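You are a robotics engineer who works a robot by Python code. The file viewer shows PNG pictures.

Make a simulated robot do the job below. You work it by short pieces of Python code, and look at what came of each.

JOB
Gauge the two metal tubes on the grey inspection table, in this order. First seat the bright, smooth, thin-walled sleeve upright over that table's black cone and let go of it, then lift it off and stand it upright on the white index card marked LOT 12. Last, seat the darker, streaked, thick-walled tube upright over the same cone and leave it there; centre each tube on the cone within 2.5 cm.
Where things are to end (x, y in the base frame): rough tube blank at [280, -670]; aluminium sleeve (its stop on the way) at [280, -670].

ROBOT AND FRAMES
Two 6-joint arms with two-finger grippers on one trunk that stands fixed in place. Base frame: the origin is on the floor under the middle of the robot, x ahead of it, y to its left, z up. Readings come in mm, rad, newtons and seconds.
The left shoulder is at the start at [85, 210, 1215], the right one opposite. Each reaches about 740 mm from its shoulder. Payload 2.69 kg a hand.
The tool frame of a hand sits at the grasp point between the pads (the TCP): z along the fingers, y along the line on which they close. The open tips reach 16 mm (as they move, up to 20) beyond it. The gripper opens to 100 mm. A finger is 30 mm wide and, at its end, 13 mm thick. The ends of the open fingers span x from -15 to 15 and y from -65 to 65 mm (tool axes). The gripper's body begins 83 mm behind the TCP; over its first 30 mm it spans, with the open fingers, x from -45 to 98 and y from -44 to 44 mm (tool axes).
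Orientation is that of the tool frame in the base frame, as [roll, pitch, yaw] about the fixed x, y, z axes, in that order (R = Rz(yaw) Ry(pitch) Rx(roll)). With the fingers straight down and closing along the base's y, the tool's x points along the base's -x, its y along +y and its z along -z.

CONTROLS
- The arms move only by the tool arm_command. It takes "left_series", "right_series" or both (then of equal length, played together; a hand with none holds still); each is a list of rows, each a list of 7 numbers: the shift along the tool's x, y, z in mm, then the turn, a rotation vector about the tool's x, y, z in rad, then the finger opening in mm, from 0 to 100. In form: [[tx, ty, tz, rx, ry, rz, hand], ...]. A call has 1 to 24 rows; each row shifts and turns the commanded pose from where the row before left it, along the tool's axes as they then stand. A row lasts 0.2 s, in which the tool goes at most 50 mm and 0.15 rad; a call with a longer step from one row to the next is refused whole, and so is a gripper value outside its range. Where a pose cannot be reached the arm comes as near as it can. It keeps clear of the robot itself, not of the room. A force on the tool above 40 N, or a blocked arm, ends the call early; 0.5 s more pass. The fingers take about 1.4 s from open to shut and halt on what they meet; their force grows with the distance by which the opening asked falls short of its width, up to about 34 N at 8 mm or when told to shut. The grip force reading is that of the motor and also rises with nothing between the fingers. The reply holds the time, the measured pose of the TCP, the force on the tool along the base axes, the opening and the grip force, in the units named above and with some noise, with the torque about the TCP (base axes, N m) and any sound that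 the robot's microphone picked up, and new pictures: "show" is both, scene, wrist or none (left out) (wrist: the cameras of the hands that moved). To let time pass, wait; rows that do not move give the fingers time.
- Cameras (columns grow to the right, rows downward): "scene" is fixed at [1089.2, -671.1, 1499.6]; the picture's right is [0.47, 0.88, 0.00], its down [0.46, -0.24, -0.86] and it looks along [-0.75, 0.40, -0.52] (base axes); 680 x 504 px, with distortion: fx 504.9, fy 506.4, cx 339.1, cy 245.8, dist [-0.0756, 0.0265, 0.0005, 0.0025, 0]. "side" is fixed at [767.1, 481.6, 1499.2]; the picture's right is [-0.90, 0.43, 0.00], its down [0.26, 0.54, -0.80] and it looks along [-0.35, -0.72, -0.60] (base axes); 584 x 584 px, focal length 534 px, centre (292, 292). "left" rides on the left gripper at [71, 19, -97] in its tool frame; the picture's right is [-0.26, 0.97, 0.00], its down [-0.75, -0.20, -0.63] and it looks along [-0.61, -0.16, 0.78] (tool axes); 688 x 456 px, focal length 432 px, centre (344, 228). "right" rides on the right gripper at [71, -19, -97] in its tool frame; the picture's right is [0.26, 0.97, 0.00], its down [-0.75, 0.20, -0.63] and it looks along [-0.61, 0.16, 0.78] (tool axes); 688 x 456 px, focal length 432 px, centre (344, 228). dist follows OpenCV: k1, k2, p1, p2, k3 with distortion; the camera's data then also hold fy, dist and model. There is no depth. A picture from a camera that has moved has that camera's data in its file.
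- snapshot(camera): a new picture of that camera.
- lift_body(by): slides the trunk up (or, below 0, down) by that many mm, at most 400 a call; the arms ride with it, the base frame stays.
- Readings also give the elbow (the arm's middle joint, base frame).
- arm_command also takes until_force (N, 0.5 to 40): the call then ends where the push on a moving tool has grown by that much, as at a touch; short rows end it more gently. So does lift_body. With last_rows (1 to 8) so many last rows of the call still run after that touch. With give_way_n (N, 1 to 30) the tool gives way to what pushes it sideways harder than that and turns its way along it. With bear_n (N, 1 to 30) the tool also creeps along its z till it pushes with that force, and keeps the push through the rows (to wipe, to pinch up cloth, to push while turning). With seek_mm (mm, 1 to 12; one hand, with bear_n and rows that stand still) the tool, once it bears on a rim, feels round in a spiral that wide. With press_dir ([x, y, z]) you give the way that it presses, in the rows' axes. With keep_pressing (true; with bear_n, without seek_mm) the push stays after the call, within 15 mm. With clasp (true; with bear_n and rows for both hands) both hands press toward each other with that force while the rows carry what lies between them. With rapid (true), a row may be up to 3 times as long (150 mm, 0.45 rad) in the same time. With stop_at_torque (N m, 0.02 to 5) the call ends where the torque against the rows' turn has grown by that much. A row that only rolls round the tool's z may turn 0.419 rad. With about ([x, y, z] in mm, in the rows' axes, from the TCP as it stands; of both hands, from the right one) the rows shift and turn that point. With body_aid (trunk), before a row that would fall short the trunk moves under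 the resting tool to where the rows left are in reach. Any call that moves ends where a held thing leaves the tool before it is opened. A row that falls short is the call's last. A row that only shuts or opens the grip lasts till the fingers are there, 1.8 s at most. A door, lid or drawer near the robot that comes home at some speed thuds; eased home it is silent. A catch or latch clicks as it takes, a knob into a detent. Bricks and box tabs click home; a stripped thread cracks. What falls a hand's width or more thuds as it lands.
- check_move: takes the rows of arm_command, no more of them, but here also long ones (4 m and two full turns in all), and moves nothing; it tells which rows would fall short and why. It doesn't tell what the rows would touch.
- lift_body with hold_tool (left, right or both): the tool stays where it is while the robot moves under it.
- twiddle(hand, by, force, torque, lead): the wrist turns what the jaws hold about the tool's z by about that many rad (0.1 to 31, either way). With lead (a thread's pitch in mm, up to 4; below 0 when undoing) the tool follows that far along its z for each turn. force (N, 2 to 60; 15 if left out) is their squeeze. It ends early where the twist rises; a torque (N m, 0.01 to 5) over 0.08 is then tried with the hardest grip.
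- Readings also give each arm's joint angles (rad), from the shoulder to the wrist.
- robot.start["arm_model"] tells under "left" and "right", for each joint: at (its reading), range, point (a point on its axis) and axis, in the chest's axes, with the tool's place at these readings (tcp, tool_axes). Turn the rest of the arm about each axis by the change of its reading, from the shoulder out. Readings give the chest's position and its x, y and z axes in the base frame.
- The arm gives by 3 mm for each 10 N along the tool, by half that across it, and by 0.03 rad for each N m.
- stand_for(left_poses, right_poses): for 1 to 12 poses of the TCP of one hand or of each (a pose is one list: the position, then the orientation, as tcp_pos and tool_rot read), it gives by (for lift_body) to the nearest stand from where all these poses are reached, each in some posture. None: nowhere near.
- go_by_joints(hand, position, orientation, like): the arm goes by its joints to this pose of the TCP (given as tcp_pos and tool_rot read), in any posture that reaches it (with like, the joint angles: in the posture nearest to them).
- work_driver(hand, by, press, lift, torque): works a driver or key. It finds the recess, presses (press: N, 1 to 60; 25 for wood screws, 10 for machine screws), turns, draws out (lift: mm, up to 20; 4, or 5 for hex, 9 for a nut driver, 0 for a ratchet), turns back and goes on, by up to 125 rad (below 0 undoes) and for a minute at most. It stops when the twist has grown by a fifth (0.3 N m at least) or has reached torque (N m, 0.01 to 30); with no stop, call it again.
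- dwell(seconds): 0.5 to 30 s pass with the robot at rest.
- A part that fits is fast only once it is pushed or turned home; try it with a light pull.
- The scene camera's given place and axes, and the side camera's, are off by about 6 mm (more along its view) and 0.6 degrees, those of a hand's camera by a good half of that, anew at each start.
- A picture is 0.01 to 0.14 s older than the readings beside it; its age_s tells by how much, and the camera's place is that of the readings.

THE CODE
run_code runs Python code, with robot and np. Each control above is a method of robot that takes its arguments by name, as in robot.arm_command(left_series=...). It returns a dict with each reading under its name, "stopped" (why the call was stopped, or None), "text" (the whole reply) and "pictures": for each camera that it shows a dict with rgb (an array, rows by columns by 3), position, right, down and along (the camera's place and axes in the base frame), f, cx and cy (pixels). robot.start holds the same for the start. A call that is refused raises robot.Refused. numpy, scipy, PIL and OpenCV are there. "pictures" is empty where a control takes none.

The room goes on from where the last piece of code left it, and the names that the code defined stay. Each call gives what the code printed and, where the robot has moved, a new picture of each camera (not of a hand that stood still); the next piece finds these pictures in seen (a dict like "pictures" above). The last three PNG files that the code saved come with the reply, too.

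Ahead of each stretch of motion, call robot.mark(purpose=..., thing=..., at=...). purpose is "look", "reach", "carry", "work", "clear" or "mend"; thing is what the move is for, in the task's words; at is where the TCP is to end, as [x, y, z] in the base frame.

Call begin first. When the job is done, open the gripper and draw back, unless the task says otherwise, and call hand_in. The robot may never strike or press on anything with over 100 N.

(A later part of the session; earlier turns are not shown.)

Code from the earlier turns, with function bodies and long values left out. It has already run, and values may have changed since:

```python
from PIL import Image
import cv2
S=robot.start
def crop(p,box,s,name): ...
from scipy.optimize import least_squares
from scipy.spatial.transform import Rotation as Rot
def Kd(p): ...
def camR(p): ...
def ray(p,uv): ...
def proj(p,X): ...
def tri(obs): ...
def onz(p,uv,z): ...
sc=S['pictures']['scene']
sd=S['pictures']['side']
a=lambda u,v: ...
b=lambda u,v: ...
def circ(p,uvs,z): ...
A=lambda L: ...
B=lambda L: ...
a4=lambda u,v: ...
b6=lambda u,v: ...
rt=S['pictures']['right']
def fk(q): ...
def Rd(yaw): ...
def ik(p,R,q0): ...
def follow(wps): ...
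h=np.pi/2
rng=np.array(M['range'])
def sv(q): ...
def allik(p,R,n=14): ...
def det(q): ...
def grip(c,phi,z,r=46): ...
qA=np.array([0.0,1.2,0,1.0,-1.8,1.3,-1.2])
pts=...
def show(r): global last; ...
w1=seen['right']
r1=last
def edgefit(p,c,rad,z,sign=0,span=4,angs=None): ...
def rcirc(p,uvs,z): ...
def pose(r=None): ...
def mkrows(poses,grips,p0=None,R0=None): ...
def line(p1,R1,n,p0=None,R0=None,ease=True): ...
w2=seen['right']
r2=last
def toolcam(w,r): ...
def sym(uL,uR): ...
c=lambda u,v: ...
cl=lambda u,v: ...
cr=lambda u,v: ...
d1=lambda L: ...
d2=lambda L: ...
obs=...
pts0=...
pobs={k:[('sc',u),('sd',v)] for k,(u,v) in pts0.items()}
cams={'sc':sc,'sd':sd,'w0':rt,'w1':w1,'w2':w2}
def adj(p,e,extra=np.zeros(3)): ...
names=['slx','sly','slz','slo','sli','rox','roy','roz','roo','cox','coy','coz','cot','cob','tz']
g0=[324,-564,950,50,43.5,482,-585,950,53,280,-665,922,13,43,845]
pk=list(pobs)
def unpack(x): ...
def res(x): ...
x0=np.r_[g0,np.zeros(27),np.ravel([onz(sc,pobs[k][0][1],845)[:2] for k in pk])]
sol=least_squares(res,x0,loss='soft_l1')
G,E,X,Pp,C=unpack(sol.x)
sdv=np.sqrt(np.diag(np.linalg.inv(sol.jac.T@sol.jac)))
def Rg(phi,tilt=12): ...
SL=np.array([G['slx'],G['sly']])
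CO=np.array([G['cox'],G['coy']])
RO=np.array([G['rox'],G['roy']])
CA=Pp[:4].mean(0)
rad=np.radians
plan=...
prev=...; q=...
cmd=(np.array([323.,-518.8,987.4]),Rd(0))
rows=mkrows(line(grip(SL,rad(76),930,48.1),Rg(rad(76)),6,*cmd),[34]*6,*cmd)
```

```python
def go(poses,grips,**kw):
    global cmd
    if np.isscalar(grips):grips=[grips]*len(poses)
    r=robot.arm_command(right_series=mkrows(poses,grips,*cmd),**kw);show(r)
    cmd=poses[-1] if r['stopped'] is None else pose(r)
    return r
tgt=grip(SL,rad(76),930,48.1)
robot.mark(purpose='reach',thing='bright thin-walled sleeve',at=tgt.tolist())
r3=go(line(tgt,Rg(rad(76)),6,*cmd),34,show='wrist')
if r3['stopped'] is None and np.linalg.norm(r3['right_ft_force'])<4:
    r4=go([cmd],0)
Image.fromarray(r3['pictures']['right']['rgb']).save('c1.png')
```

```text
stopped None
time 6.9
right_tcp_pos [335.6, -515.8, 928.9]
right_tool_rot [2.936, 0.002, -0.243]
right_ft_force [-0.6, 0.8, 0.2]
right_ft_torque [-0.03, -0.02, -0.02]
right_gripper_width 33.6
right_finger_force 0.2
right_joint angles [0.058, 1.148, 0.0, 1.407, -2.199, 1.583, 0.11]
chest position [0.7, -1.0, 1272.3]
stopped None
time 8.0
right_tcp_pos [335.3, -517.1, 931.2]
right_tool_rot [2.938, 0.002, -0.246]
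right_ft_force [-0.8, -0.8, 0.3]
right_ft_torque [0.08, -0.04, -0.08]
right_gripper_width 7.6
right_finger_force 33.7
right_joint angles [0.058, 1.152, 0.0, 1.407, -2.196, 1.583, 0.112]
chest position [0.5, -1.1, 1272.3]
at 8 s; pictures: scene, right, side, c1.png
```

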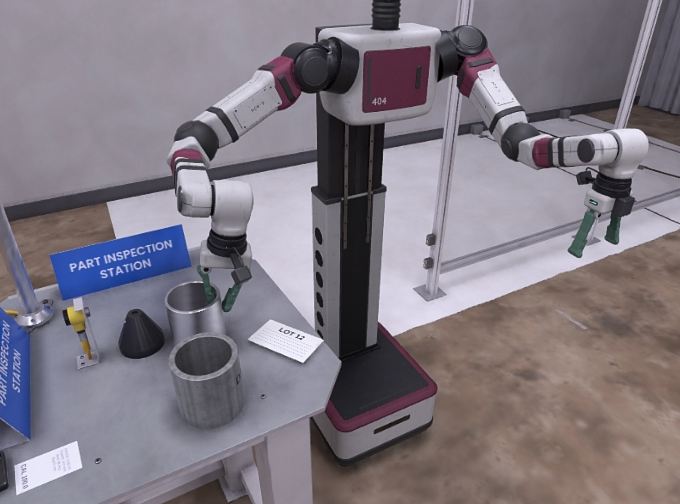

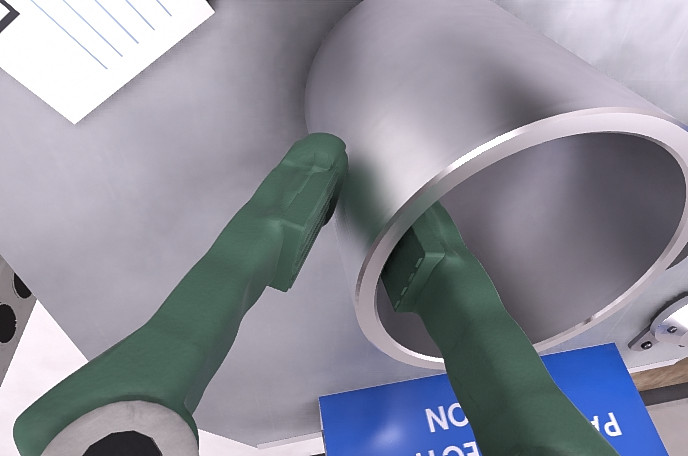

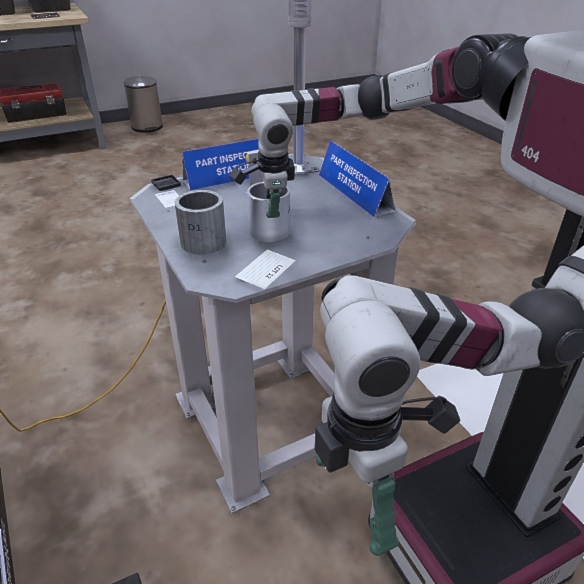

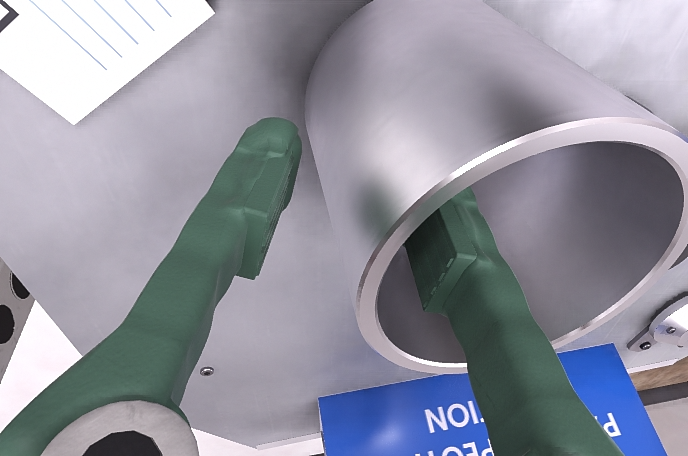

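```python
w3=adj(r3['pictures']['right'],E[2]);w4=adj(seen['right'],E[2]);P4=dict(seen)
print(w3['position'],w4['position'])
cs=[]
for w in (w3,w4):
    e=edgefit(w,SL,43.3,950,sign=1,span=5);o=rcirc(w,e,950);print(o);cs.append(o[0][:2])
print(onz(w3,(207.5,371),G['tz']),onz(w3,(75,125),G['tz']),onz(w3,(215,13),G['tz']))
```

```text
[ 414.03484716 -493.88712622 1019.72855613] [ 413.73641957 -493.97845725 1018.43344976]
(array([ 323.2, -562.1,   43.7]), np.float64(0.13), 62)
(array([ 326.8, -560. ,   42.7]), np.float64(0.1), 41)
[ 126.46033239 -434.07271564  842.44843231] [ 324.73095828 -417.95007606  842.44843231] [ 365.37022831 -480.76682634  842.44843231]
at 8 s; pictures: none, as the robot has not moved
```

```python
# mean camera mount in the tool frame
mounts=[toolcam(w1,r1),toolcam(w2,r2),toolcam(r3['pictures']['right'],r3),toolcam(P4['right'],r4),toolcam(rt,S)]
print([m['position'].round(1) for m in mounts])
mp=np.mean([m['position'] for m in mounts[:4]],0)
mR=Rot.from_matrix([camR(m) for m in mounts]).mean().as_matrix()
def wcam(pic,ps):
    c=dict(pic);c['position']=ps[0]+ps[1]@mp
    c['right'],c['down'],c['along']=mR@ps[1].T
    return adj(c,E[2])
for pic in (r3['pictures']['right'],P4['right']):
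    w=wcam(pic,cmd);o=rcirc(w,edgefit(w,SL,43.3,950,sign=1,span=5),950);print(o)
held=cmd[1].T@(np.r_[o[0][:2],950]-cmd[0]);print(held)
def tcp_for(c,R,zrim,held):return np.r_[c,zrim]-R@held
end=tcp_for(CO,Rg(rad(72)),950,held)
robot.mark(purpose='carry',thing='bright thin-walled sleeve onto the black cone',at=end.tolist())
r5=go(line(cmd[0]+[0,0,90],cmd[1],6,*cmd),0)
```

```text
[array([ 72.8, -17.2, -95.5]), array([ 73.8, -18.5, -96.7]), array([ 72.4, -19.7, -98.5]), array([ 72. , -22. , -95.3]), array([ 70.5, -18.6, -97.6])]
(array([ 324.1, -562.7,   43.4]), np.float64(0.12), 64)
(array([ 326.6, -562.2,   43.1]), np.float64(0.06), 55)
[ 2.29181574 49.92022027 -9.83594152]
stopped None
time 9.7
right_tcp_pos [336.2, -518.3, 1020.5]
right_tool_rot [2.943, 0.004, -0.241]
right_ft_force [-0.1, -0.5, -5.2]
right_ft_torque [0.26, -0.04, 0.02]
right_gripper_width 7.6
right_finger_force 33.8
right_joint angles [0.077, 1.393, 0.0, 1.499, -1.948, 1.67, 0.178]
chest position [1.9, -2.1, 1273.5]
at 10 s; pictures: scene, right, side
```

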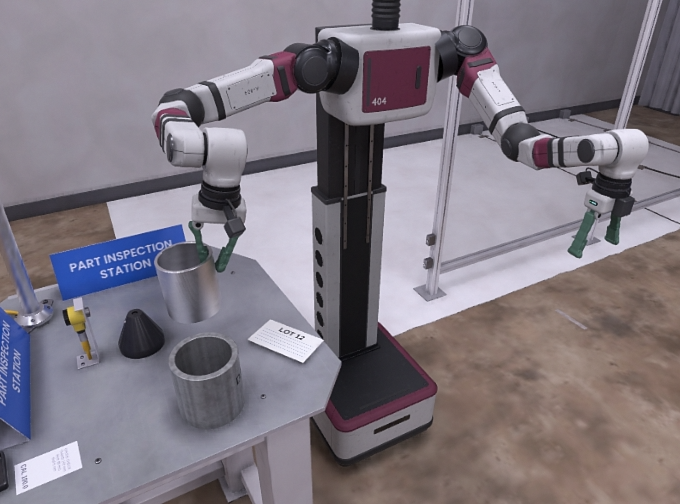

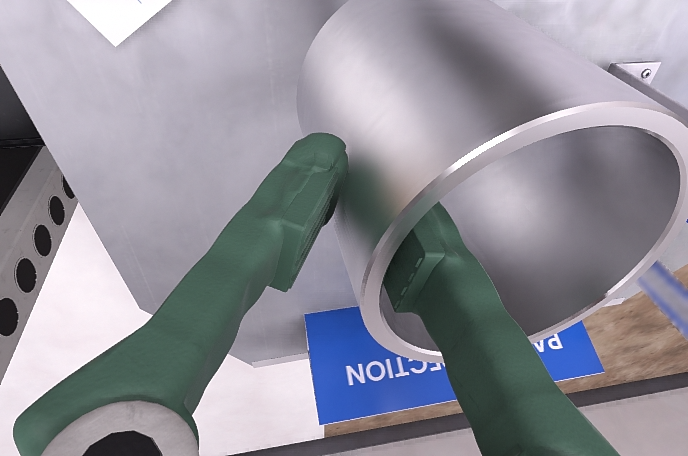

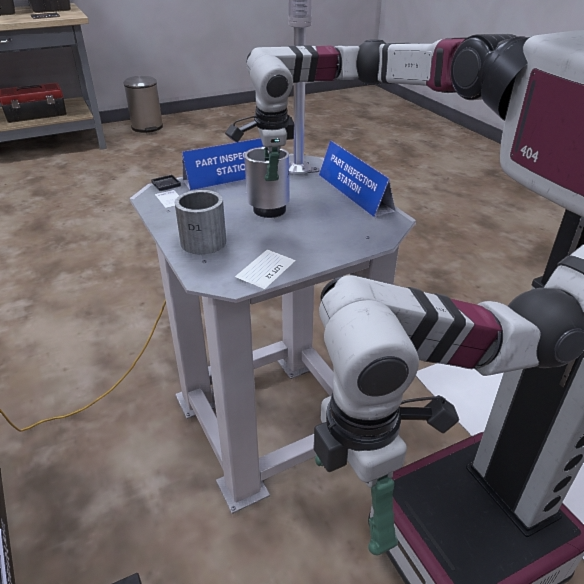

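```python
P5=dict(seen)
def fit_tube(w,edges,c0,radii,H=107):
    # edges: list of (uvs, radius, depth below rim)
    def f(x):
        n=np.array([x[3],x[4],1]);n/=np.linalg.norm(n);o=[]
        for uvs,rr,dep in edges:
            cc=x[:3]-n*dep
            for uv in uvs:
                v=ray(w,uv);Q=w['position']+v*((cc-w['position'])@n)/(v@n);o.append(np.linalg.norm(Q-cc)-rr)
        return np.array(o)
    r=least_squares(f,[*c0,0,0],loss='soft_l1',f_scale=.15,x_scale=[1,1,1,.02,.02]);return r.x,np.median(np.abs(r.fun))
ps4=(cmd[0]-[0,0,90],cmd[1])
for pic,ps,z in ((P4['right'],ps4,950),(P5['right'],cmd,1038)):
    w=wcam(pic,ps);e=edgefit(w,[326,-563],43.3,z,sign=1,span=4)
    x,m=fit_tube(w,[(e,43.3,0)],[326,-563,z],None);print(x.round(3),m,len(e))
def overlay(p,circles,box,s,name):
    im=np.array(Image.fromarray(p['rgb']).crop(box).resize(((box[2]-box[0])*s,(box[3]-box[1])*s),Image.BICUBIC))
    for cc,n,rr in circles:
        n=np.array(n,float);n/=np.linalg.norm(n);u=np.cross(n,[1,0,0]);u/=np.linalg.norm(u);v=np.cross(n,u)
        t=np.radians(np.arange(0,360,6))[:,None]
        for q in proj(p,np.array(cc)+rr*(np.cos(t)*u+np.sin(t)*v)):
            cv2.circle(im,(int((q[0]-box[0])*s),int((q[1]-box[1])*s)),2,(255,0,0),-1)
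    Image.fromarray(im).save(name)
n=np.array([x[3],x[4],1]);n/=np.linalg.norm(n)
cir=[(x[:3],n,49.4),(x[:3]-107*n,n,49.4),([*CO,G['tz']],[0,0,1],43),([*CO,G['coz']],[0,0,1],13.5)]
overlay(w,cir,(250,0,688,380),3,'c1.png')
overlay(adj(P5['scene'],E[0]),cir,(105,230,245,370),7,'c2.png')
overlay(adj(P5['side'],E[1]),cir,(225,135,315,225),10,'c3.png')
```

```text
[ 3.26179e+02 -5.62414e+02  9.49688e+02 -3.00000e-03  2.00000e-03] 0.09935436626248872 58
[ 3.263520e+02 -5.638340e+02  1.037581e+03 -2.000000e-03 -2.400000e-02] 0.33498396329763835 54
at 10 s; pictures: c1.png, c2.png, c3.png
```

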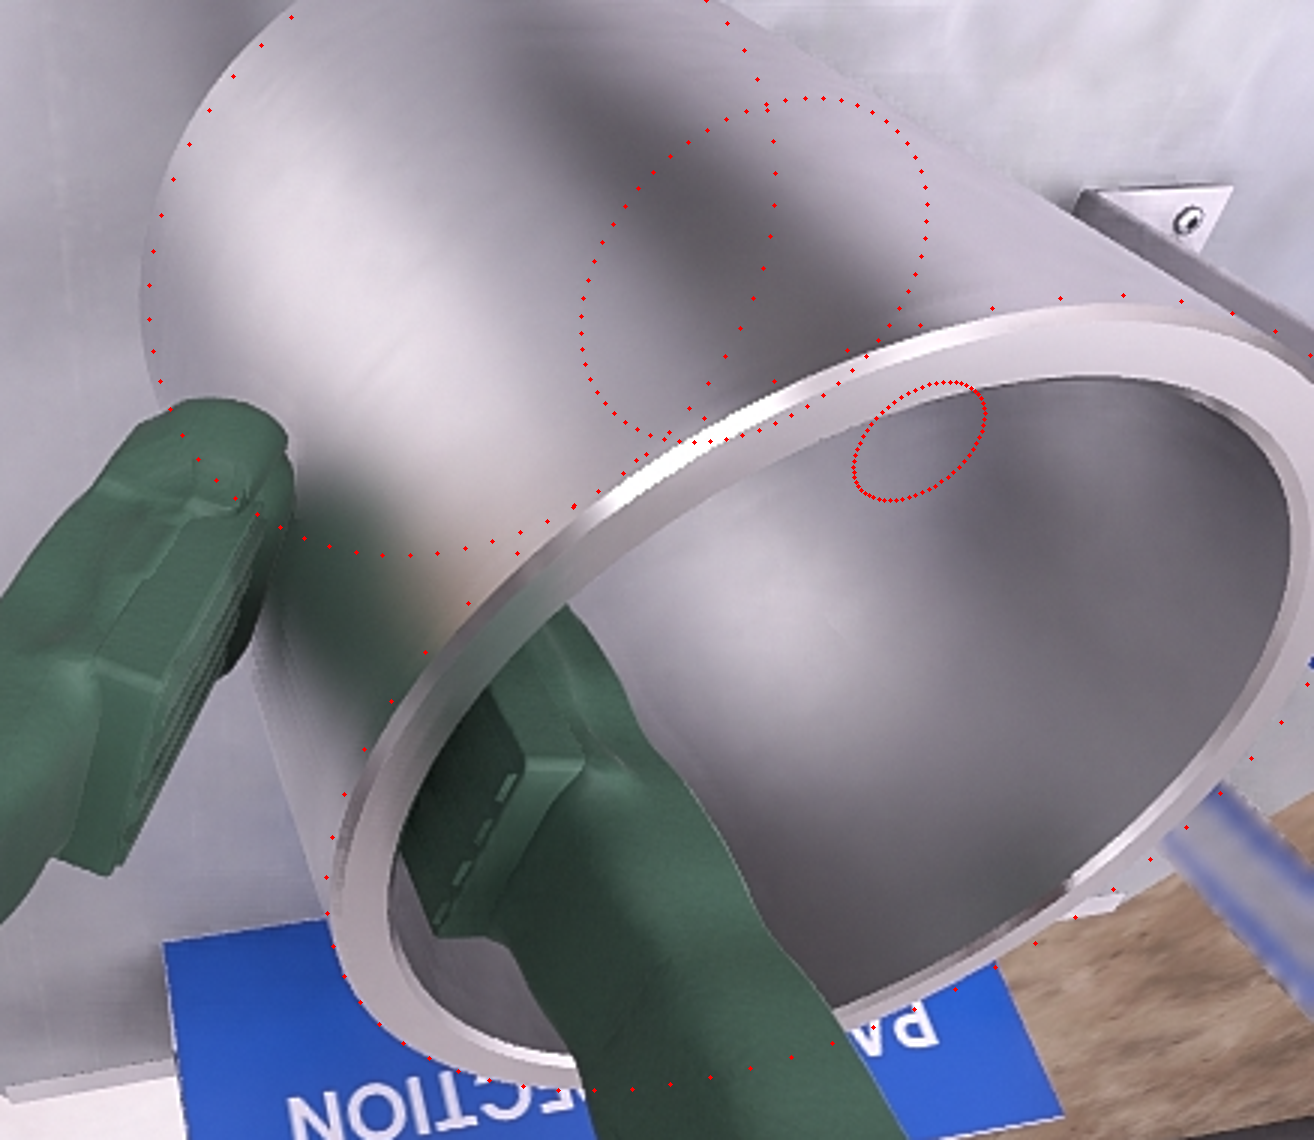

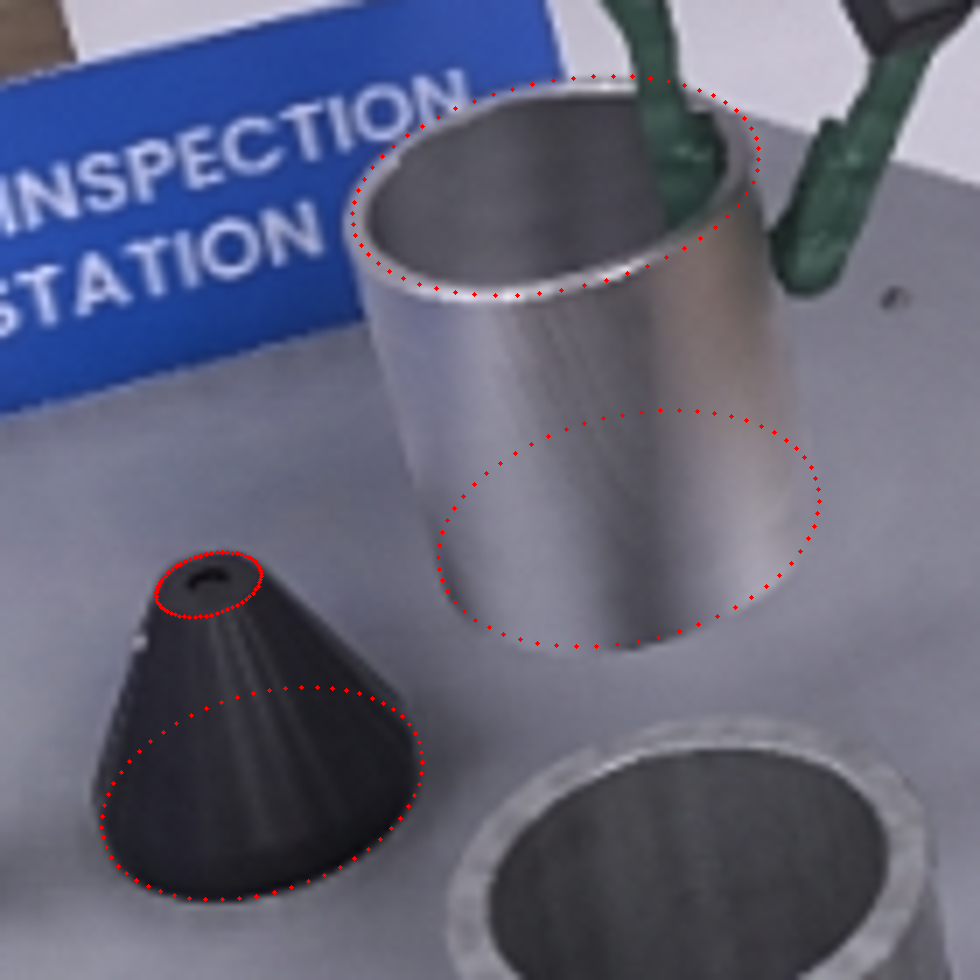

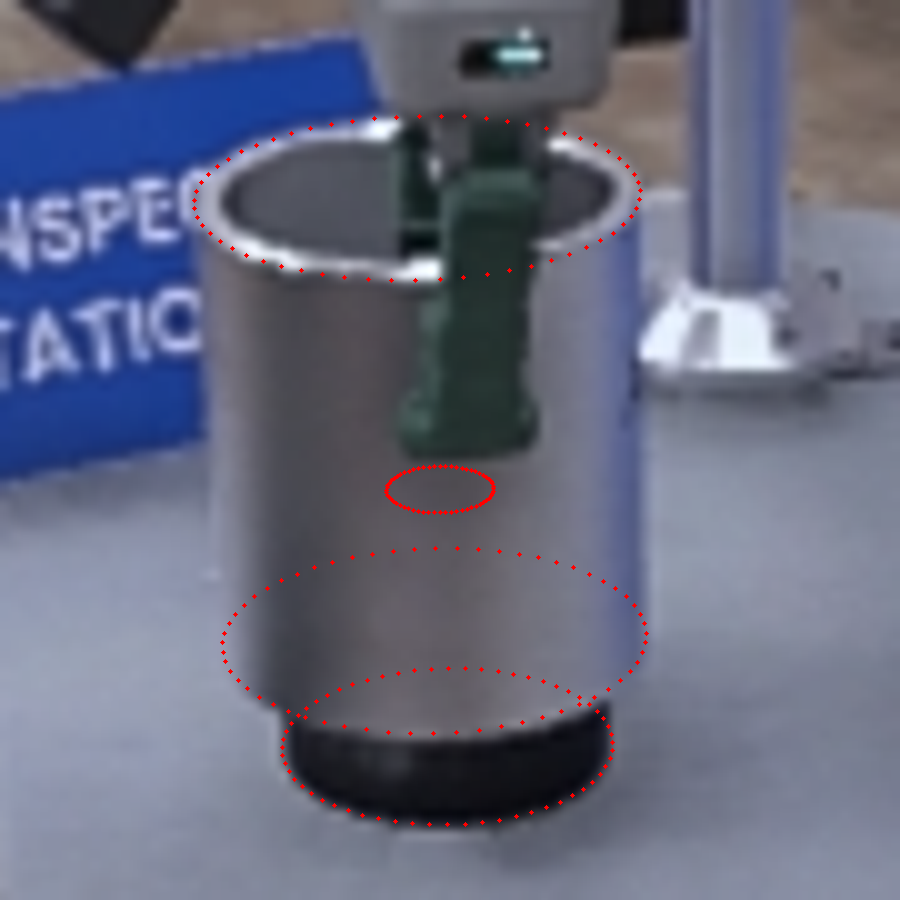

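```python
piv=np.array([0,0,12.])
held2=piv+Rot.from_rotvec([rad(2.7),0,0]).apply(held-piv)
Rc=Rg(rad(72),14.7);end=tcp_for(CO,Rc,950,held2);print(end)
ss=lambda t:(lambda u:u*u*(3-2*u))(np.clip(t,0,1))
def arc(p1,R1,n,ztop,up,xy,dn):
    # rise over 'up', cross over 'xy', sink over 'dn' (row intervals)
    p0,R0=cmd;p1=np.array(p1,float);rv=Rot.from_matrix(R0.T@R1).as_rotvec();o=[]
    for i in range(1,n+1):
        f=lambda ab:ss((i-ab[0])/(ab[1]-ab[0]))
        p=p0+(p1-p0)*f(xy);p[2]=p0[2]+(ztop-p0[2])*f(up)+(p1[2]-ztop)*f(dn)
        o.append((p,R0@Rot.from_rotvec(rv*f(xy)).as_matrix()))
    return o
path=arc(end+[0,0,28],Rc,12,1020,(0,1),(0,7),(6,12))
r6=go(path,0)
P6=dict(seen);n=np.array([0,0,1.])
cir=[([*CO,977],n,49.4),([*CO,869],n,49.4),([*CO,G['tz']],n,43)]
overlay(adj(P6['scene'],E[0]),cir,(70,250,200,370),7,'c2.png')
overlay(adj(P6['side'],E[1]),cir,(225,135,315,225),10,'c3.png')
```

```text
[ 292.2241562  -619.68009863  929.86944182]
stopped stopped in row 11 (right hand): the held thing left the tool; the commanded pose is now the measured one
time 12.2
right_tcp_pos [291.4, -620.6, 968.4]
right_tool_rot [2.891, 0.004, -0.315]
right_ft_force [0.7, -0.2, 0.5]
right_ft_torque [-0.01, 0.03, 0.01]
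right_gripper_width 0.1
right_finger_force 32.1
right_joint angles [-0.061, 1.384, 0.0, 1.131, -1.967, 1.41, -0.103]
chest position [1.7, -1.8, 1273.5]
at 12 s; pictures: scene, right, side, c2.png, c3.png
```

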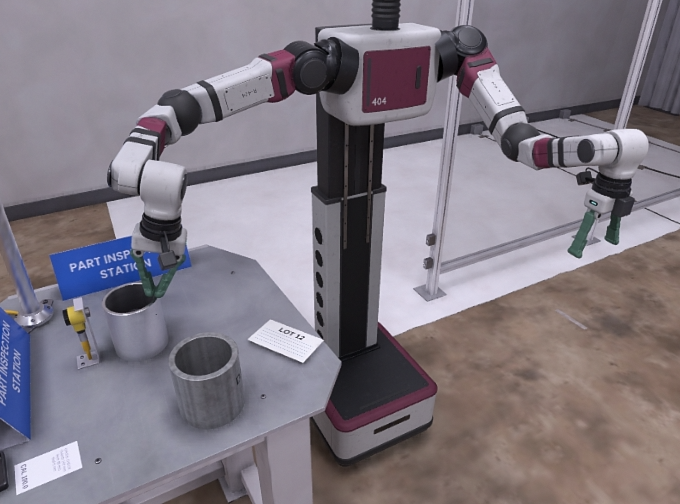

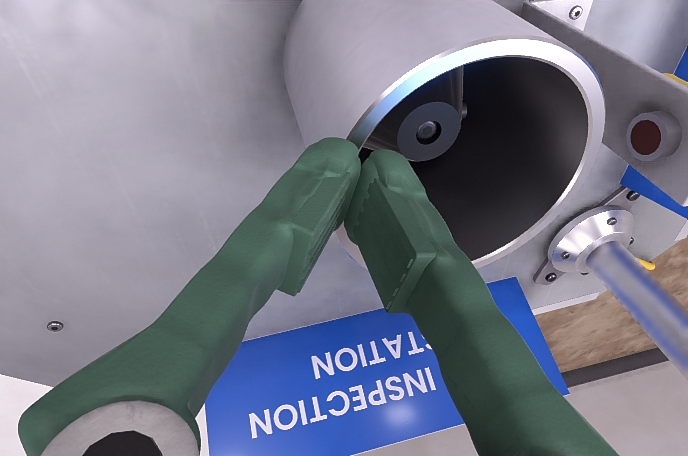

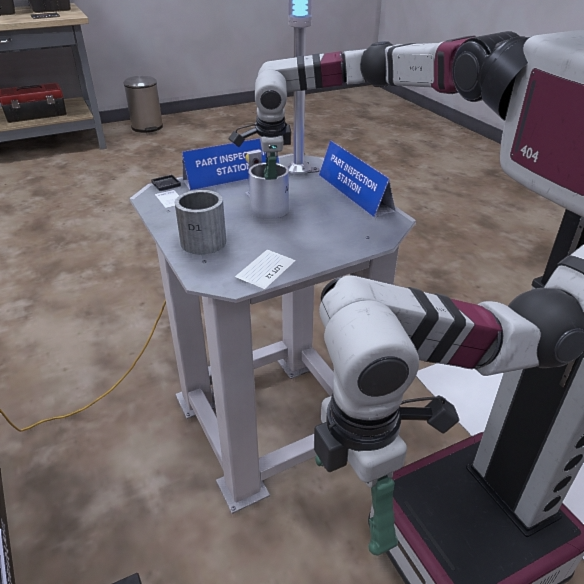

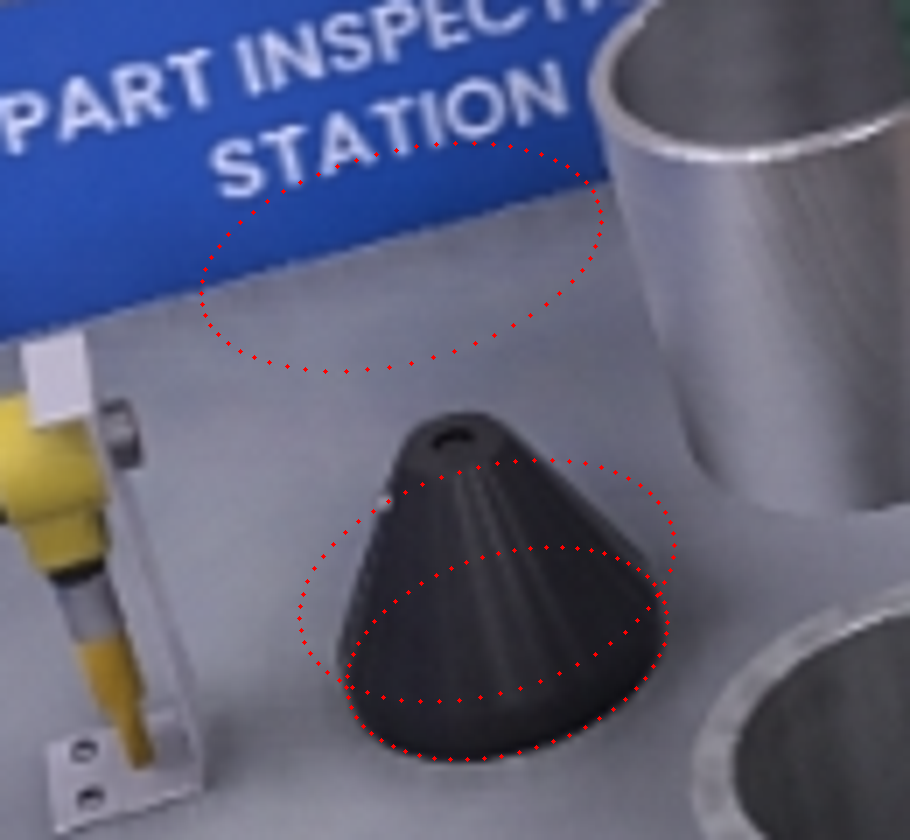

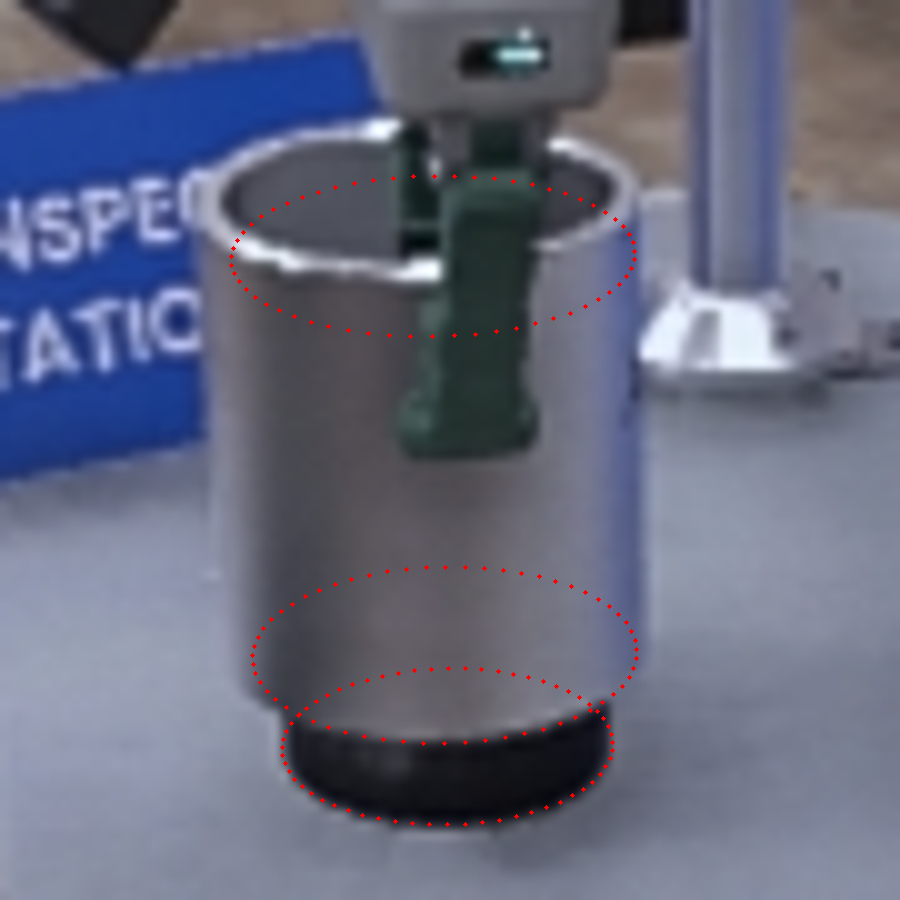

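```python
print(r6['text']);print(r5['text'])
P6=dict(seen);n=np.array([0,0,1.])
w=wcam(P6['right'],cmd);print(w['position'],adj(P6['right'],E[2])['position'])
e=edgefit(w,CO,43.3,950,sign=1,span=5);print(rcirc(w,e,950),fit_tube(w,[(e,43.3,0)],[*CO,950],None))
print('cone top',onz(w,(429,131.5),G['coz']),'screw',onz(w,(55,326.5),G['tz']))
cir=[([*CO,950],n,49.4),([*CO,G['tz']],n,49.4)]
overlay(adj(P6['scene'],E[0]),cir,(70,240,200,370),7,'c2.png')
overlay(adj(P6['side'],E[1]),cir,(225,135,315,225),10,'c3.png')
overlay(w,cir,(250,0,688,330),3,'c1.png')
```

```text
time: 12.2
left_tcp_pos: [561.4, 210.9, 980.8]
left_tool_rot: [3.14, 0.001, 3.14]
left_ft_force: [0.6, -0.3, 0.1]
left_ft_torque: [0.01, 0.01, -0.01]
left_gripper_width: 100.2
left_finger_force: 0.1
left_joint angles: [0.916, 0.112, 0.0, 1.093, 0.197, -1.965, 0.227]
left_elbow: [326.3, 203.9, 1120.1]
right_tcp_pos: [291.4, -620.6, 968.4]
right_tool_rot: [2.891, 0.004, -0.315]
right_ft_force: [0.7, -0.2, 0.5]
right_ft_torque: [-0.01, 0.03, 0.01]
right_gripper_width: 0.1
right_finger_force: 32.1
right_joint angles: [-0.061, 1.384, 0.0, 1.131, -1.967, 1.41, -0.103]
right_elbow: [87.8, -496.3, 1216.9]
right joints allow a turn about the tool's z of: [2.967, -2.793]
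trunk travel left (down, up): [-830.0, 110.0]
chest position: [1.7, -1.8, 1273.5]
chest axes: [[1.0, 0.0, -0.0005], [0.0, 1.0, 0.0009], [0.0005, -0.0009, 1.0]]
stopped in row 11 (right hand): the held thing left the tool; the commanded pose is now the measured one
time: 9.7
left_tcp_pos: [561.6, 210.7, 981.0]
left_tool_rot: [3.14, 0.001, 3.14]
left_ft_force: [-0.4, 0.1, -0.6]
left_ft_torque: [-0.01, -0.03, 0.03]
left_gripper_width: 100.2
left_finger_force: 0.1
left_joint angles: [0.916, 0.112, 0.0, 1.093, 0.197, -1.967, 0.227]
left_elbow: [326.3, 203.9, 1120.1]
right_tcp_pos: [336.2, -518.3, 1020.5]
right_tool_rot: [2.943, 0.004, -0.241]
right_ft_force: [-0.1, -0.5, -5.2]
right_ft_torque: [0.26, -0.04, 0.02]
right_gripper_width: 7.6
right_finger_force: 33.8
right_joint angles: [0.077, 1.393, 0.0, 1.499, -1.948, 1.67, 0.178]
right_elbow: [108.4, -491.2, 1225.3]
right joints allow a turn about the tool's z of: [2.793, -3.142]
trunk travel left (down, up): [-830.0, 110.0]
chest position: [1.9, -2.1, 1273.5]
chest axes: [[1.0, 0.0, -0.0007], [0.0, 1.0, 0.0011], [0.0007, -0.0011, 1.0]]
[ 372.69541491 -601.51610666 1055.30447369] [ 372.79574849 -600.94589406 1058.20117388]
(array([ 279.9, -665.5,   43.3]), np.float64(0.07), 45) (array([ 2.79017931e+02, -6.66944923e+02,  9.48531191e+02,  1.24486428e-02,
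       -1.71183664e-04]), np.float64(0.09448154933222241))
cone top [ 279.61419942 -665.74792689  914.43862861] screw [ 127.39093287 -435.30873102  842.44843231]
at 12 s; pictures: c2.png, c3.png, c1.png
```

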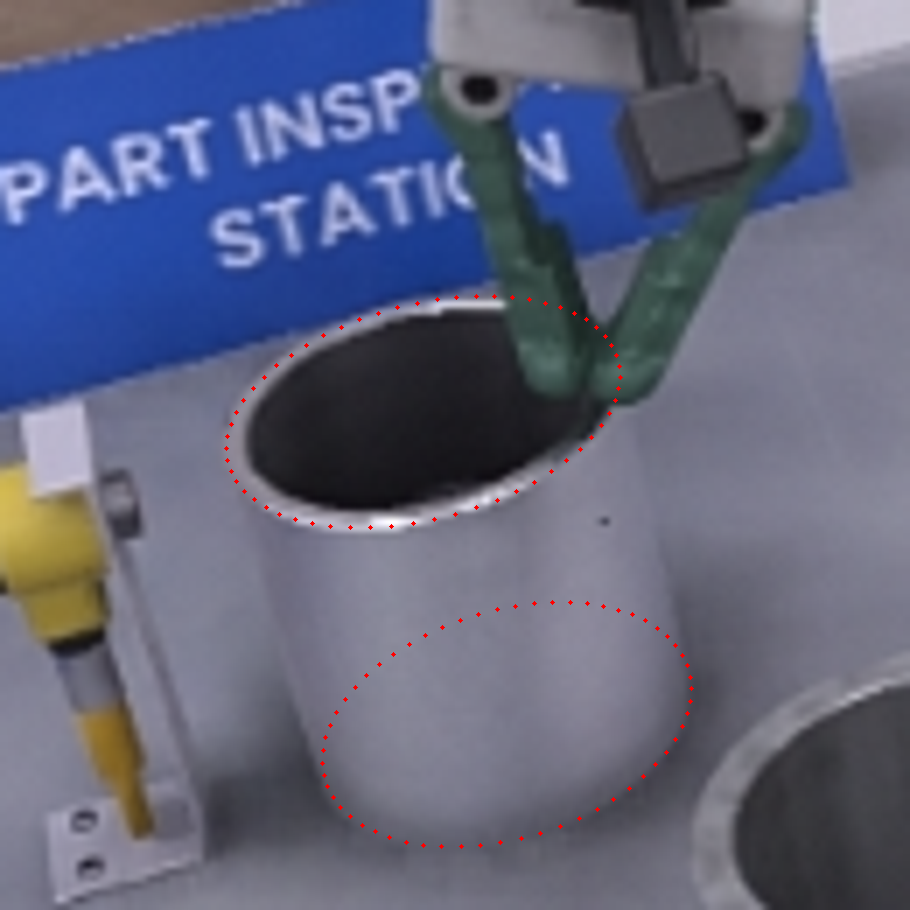

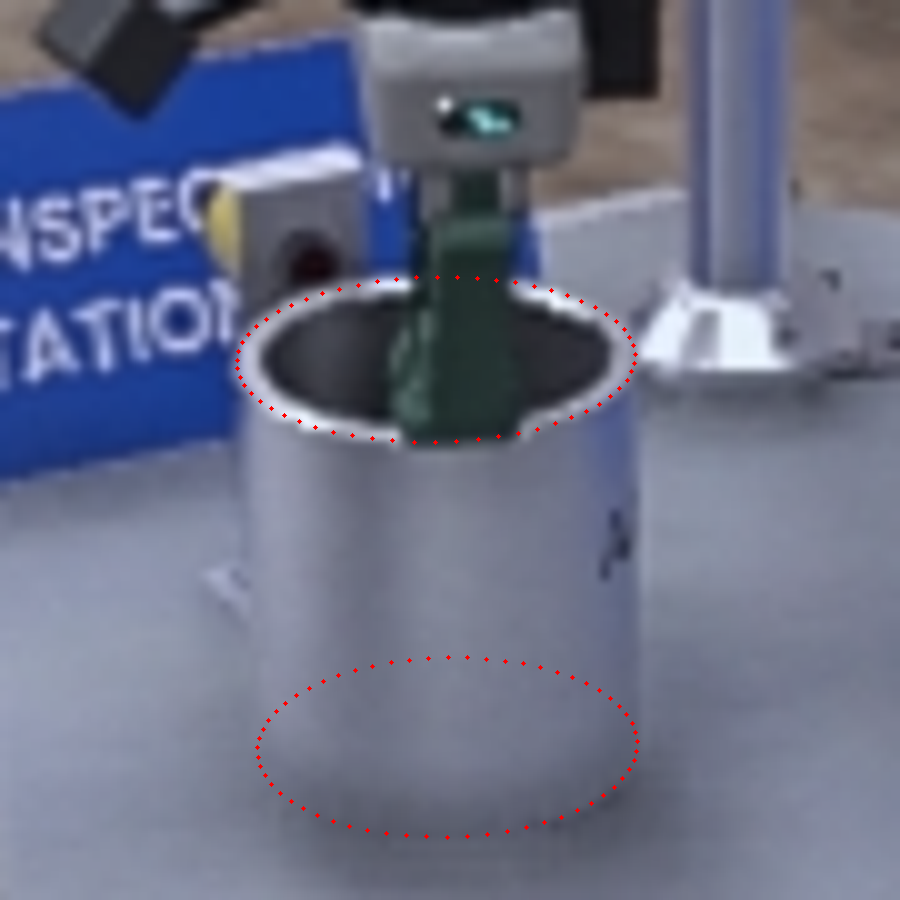

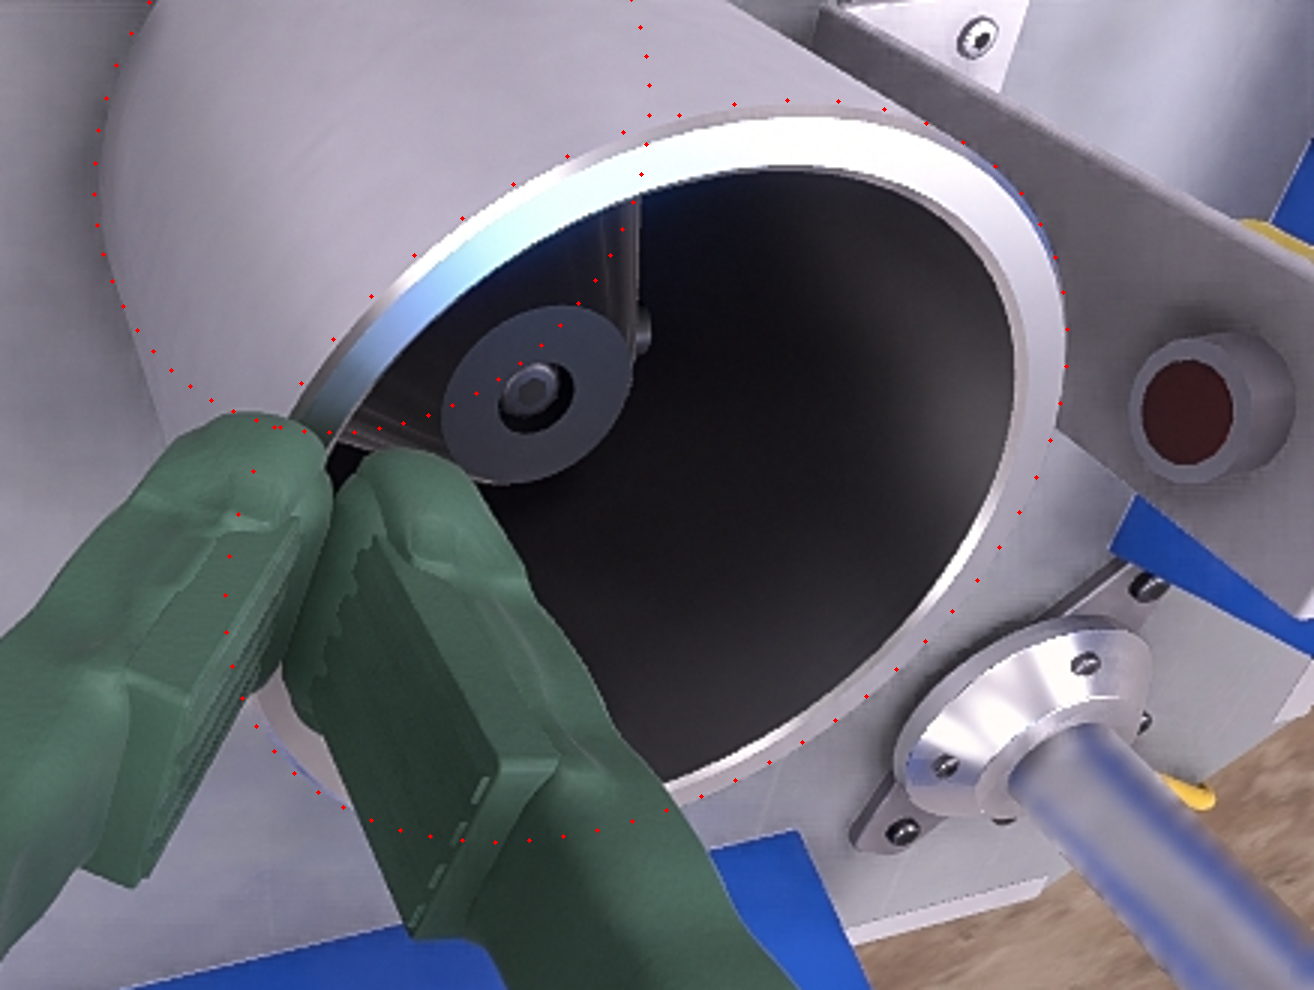

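```python
tgt=end-[0,0,3]
robot.mark(purpose='mend',thing='bright thin-walled sleeve, slipped onto the cone',at=tgt.tolist())
up=(cmd[0]+[0,0,3],Rc)
r7=go([up]*4+line(tgt,Rc,6,*up),22)
```

```text
stopped None
time 14.5
right_tcp_pos [293.3, -618.6, 927.5]
right_tool_rot [2.886, -0.002, -0.313]
right_ft_force [-0.4, -0.3, -0.4]
right_ft_torque [0.02, -0.01, 0.01]
right_gripper_width 22.0
right_finger_force 0.1
right_joint angles [-0.026, 1.269, 0.0, 1.075, -2.086, 1.367, -0.124]
chest position [-0.0, -1.8, 1273.0]
at 14 s; pictures: scene, right, side
```

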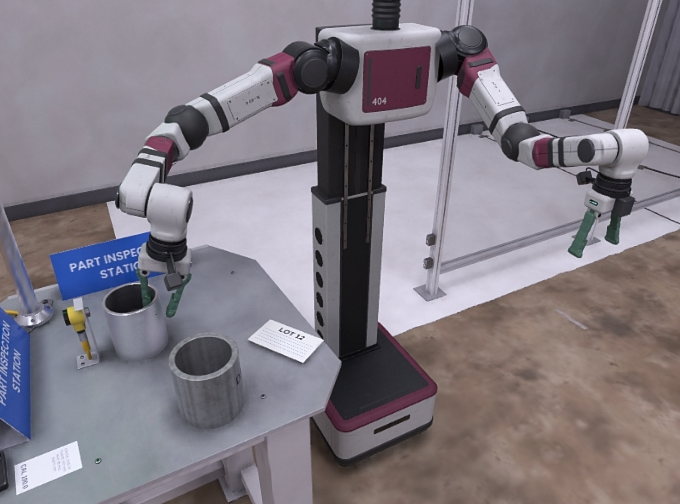

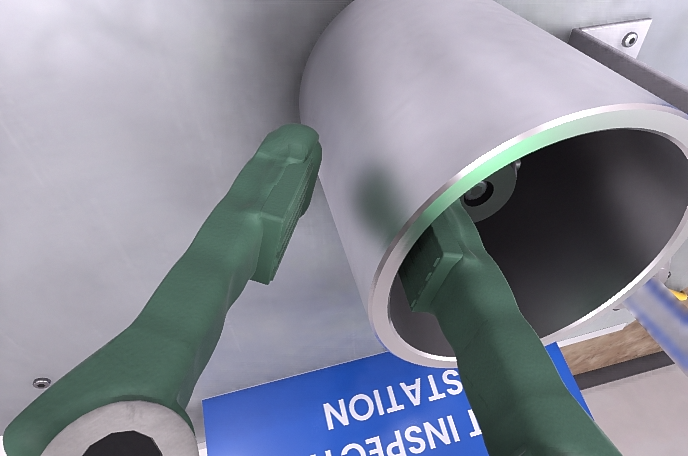

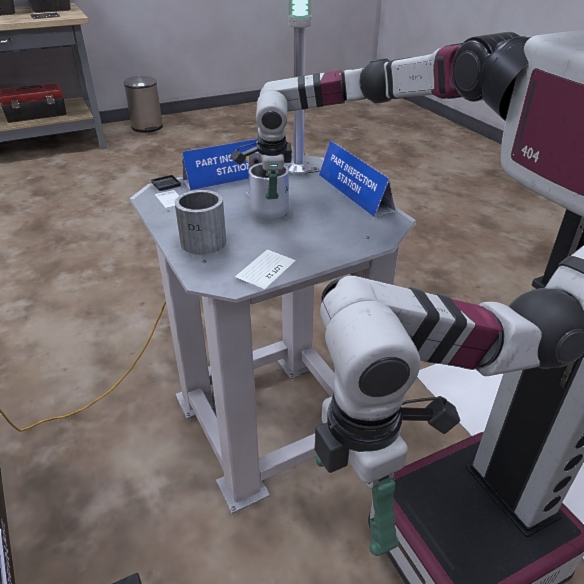

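```python
robot.mark(purpose='reach',thing='bright thin-walled sleeve',at=cmd[0].tolist())
r8=go([cmd],0,show='wrist');ps8=cmd
held3=cmd[1].T@(np.r_[CO,950]-cmd[0])
Rk=Rg(rad(120),14.7);endk=tcp_for(CA,Rk,950,held3)
robot.mark(purpose='carry',thing='bright thin-walled sleeve onto the LOT 12 card',at=endk.tolist())
if r8['stopped'] is None and 5<r8['right_gripper_width']<11:
    r9=go(line(cmd[0]+[0,0,88],cmd[1],7,*cmd),0,show='wrist')
    for rr,ps,z in ((r8,ps8,950),(r9,cmd,1037)):
        w=wcam(rr['pictures']['right'],ps);e=edgefit(w,CO,43.3,z,sign=1,span=4)
        x,m=fit_tube(w,[(e,43.3,0)],[*CO,z],None);print(np.round(x,3).tolist(),m,len(e))
Image.fromarray(r8['pictures']['right']['rgb']).save('c1.png')
```

```text
stopped None
time 15.4
right_tcp_pos [293.5, -619.1, 927.0]
right_tool_rot [2.889, -0.001, -0.313]
right_ft_force [0.6, -0.9, 0.4]
right_ft_torque [0.08, -0.01, 0.04]
right_gripper_width 6.6
right_finger_force 33.6
right_joint angles [-0.024, 1.267, 0.0, 1.072, -2.084, 1.365, -0.129]
chest position [-0.0, -2.0, 1273.0]
stopped None
time 17.3
right_tcp_pos [293.3, -619.6, 1015.5]
right_tool_rot [2.894, 0.001, -0.314]
right_ft_force [0.1, 1.0, -4.6]
right_ft_torque [0.21, -0.07, -0.01]
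right_gripper_width 6.6
right_finger_force 34.2
right_joint angles [-0.11, 1.522, 0.0, 1.183, -1.824, 1.431, -0.077]
chest position [0.7, -1.4, 1273.0]
[279.852, -665.671, 949.209, -0.0, -0.003] 0.08360329984343906 50
[279.741, -665.755, 1037.002, -0.0, -0.008] 0.07254739690812073 47
at 17 s; pictures: scene, right, side, c1.png
```

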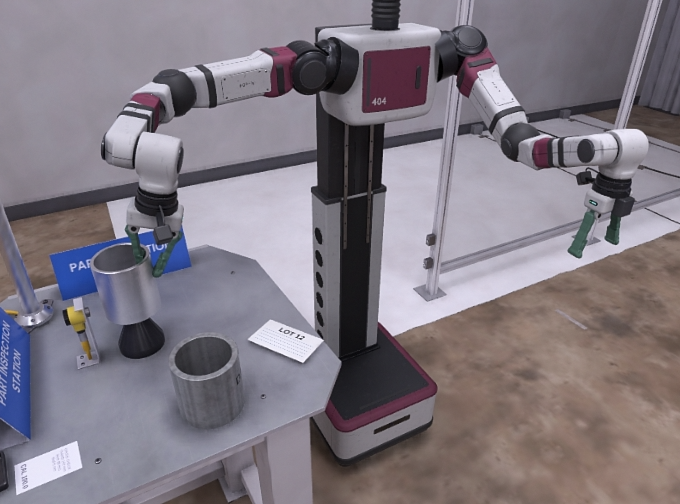

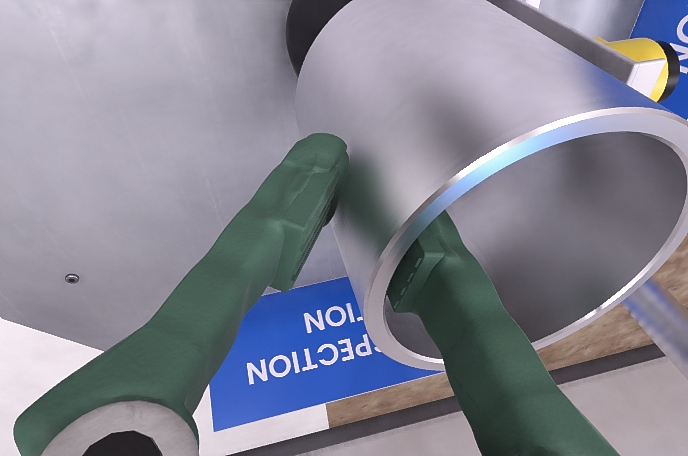

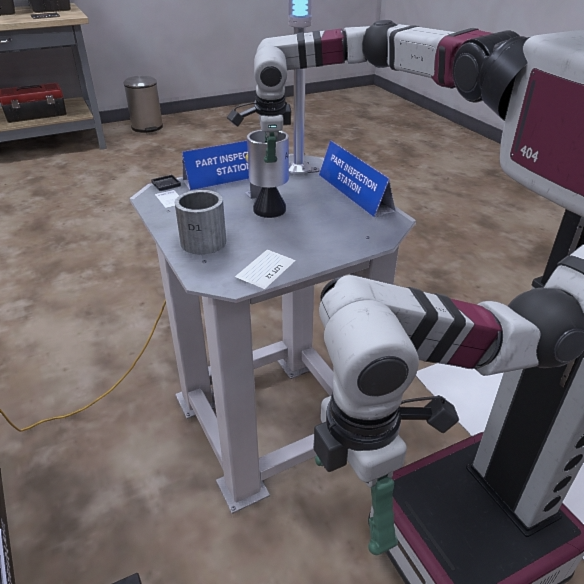

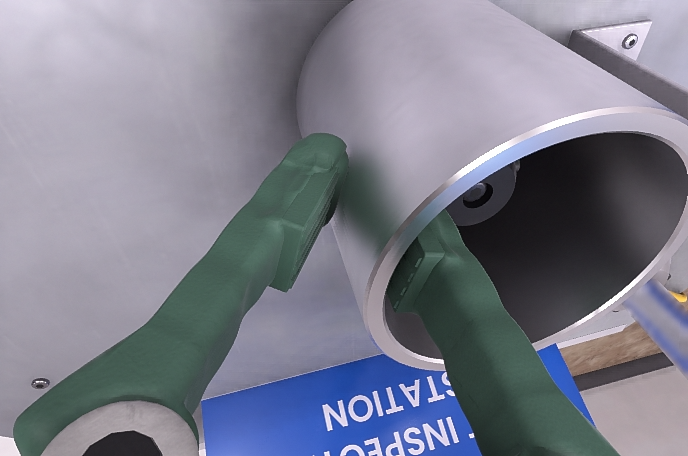

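```python
path=[];N=17
for i in range(1,N+1):
    s=ss(i/N);cc=CO+(CA-CO)*s;R=Rg(rad(72+(122-72)*s),14.7+.6*s)
    z=1038+(950+14-1038)*ss((i-5)/8)
    path.append((tcp_for(cc,R,z,held3),R))
q=np.array(last['right_joint angles'])
for p,R in path:
    q,e=ik(p-[0,0,65],R,q)
print(q.round(2),ik(path[-1][0]+[0,0,45-65],path[-1][1],q))
ck=robot.check_move(right_series=mkrows(path,[0]*N,*cmd))['text'];print(ck)
if 'every row' in ck:
    r10=go(path,0)
```

```text
[ 0.13  0.87  0.    1.9  -2.47  1.82 -0.33] (array([ 0.19443931,  0.97899427,  0.        ,  1.95412832, -2.33826336,
        1.89970586, -0.25565849]), np.float64(2.2737367544323206e-13))
every row is in reach
stopped None
time 21.4
right_tcp_pos [372.8, -377.8, 941.1]
right_tool_rot [2.877, -0.004, 0.56]
right_ft_force [-0.2, 0.0, -5.4]
right_ft_torque [0.21, 0.16, 0.0]
right_gripper_width 7.3
right_finger_force 34.1
right_joint angles [0.127, 0.878, 0.0, 1.899, -2.466, 1.813, -0.33]
chest position [0.7, -1.0, 1273.2]
at 21 s; pictures: scene, right, side
```

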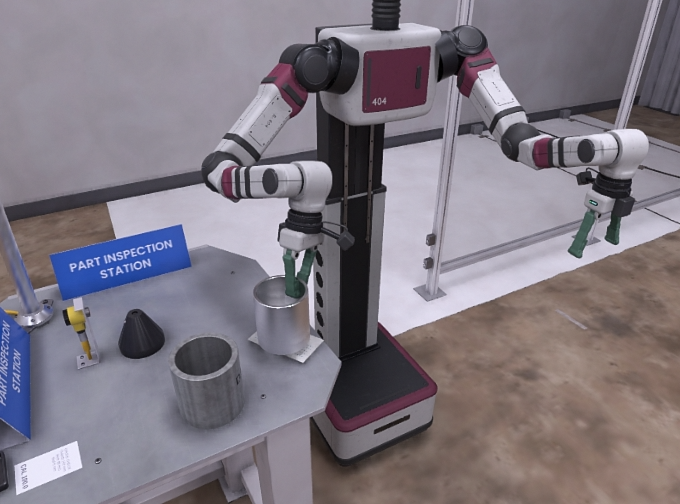

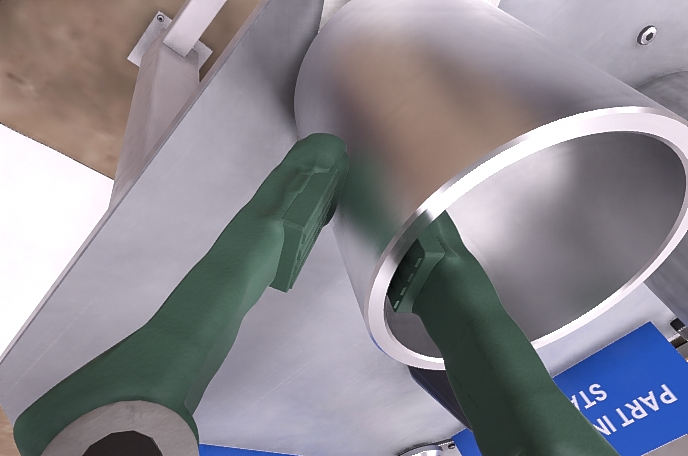

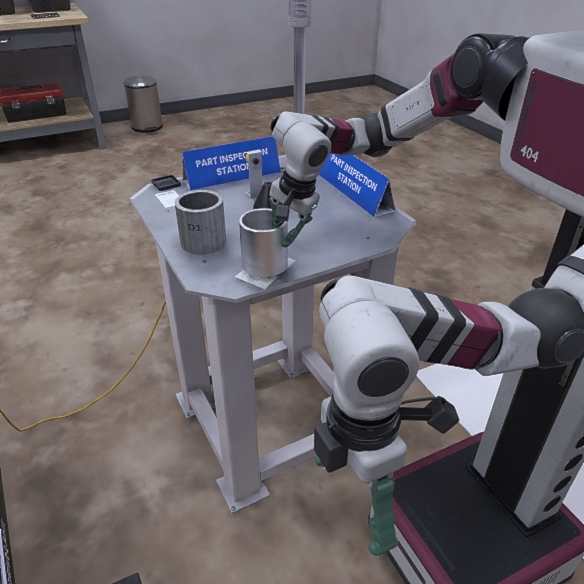

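```python
p0,R0=cmd
r11=go([(p0-[0,0,d],R0) for d in (4,8,11,13,14.5,15.5)],0,until_force=4)
```

```text
stopped stopped in row 6 (right hand): the force on the tool changed by as much as was asked; the commanded pose now lies on the row's line, as far along as the tool got
time 23.0
right_tcp_pos [372.0, -376.2, 930.6]
right_tool_rot [2.872, 0.002, 0.559]
right_ft_force [-0.7, 0.0, -5.7]
right_ft_torque [0.22, 0.09, -0.02]
right_gripper_width 6.5
right_finger_force 33.8
right_joint angles [0.113, 0.846, 0.0, 1.887, -2.506, 1.798, -0.349]
chest position [0.5, -0.6, 1273.1]
at 23 s; pictures: scene, right, side
```

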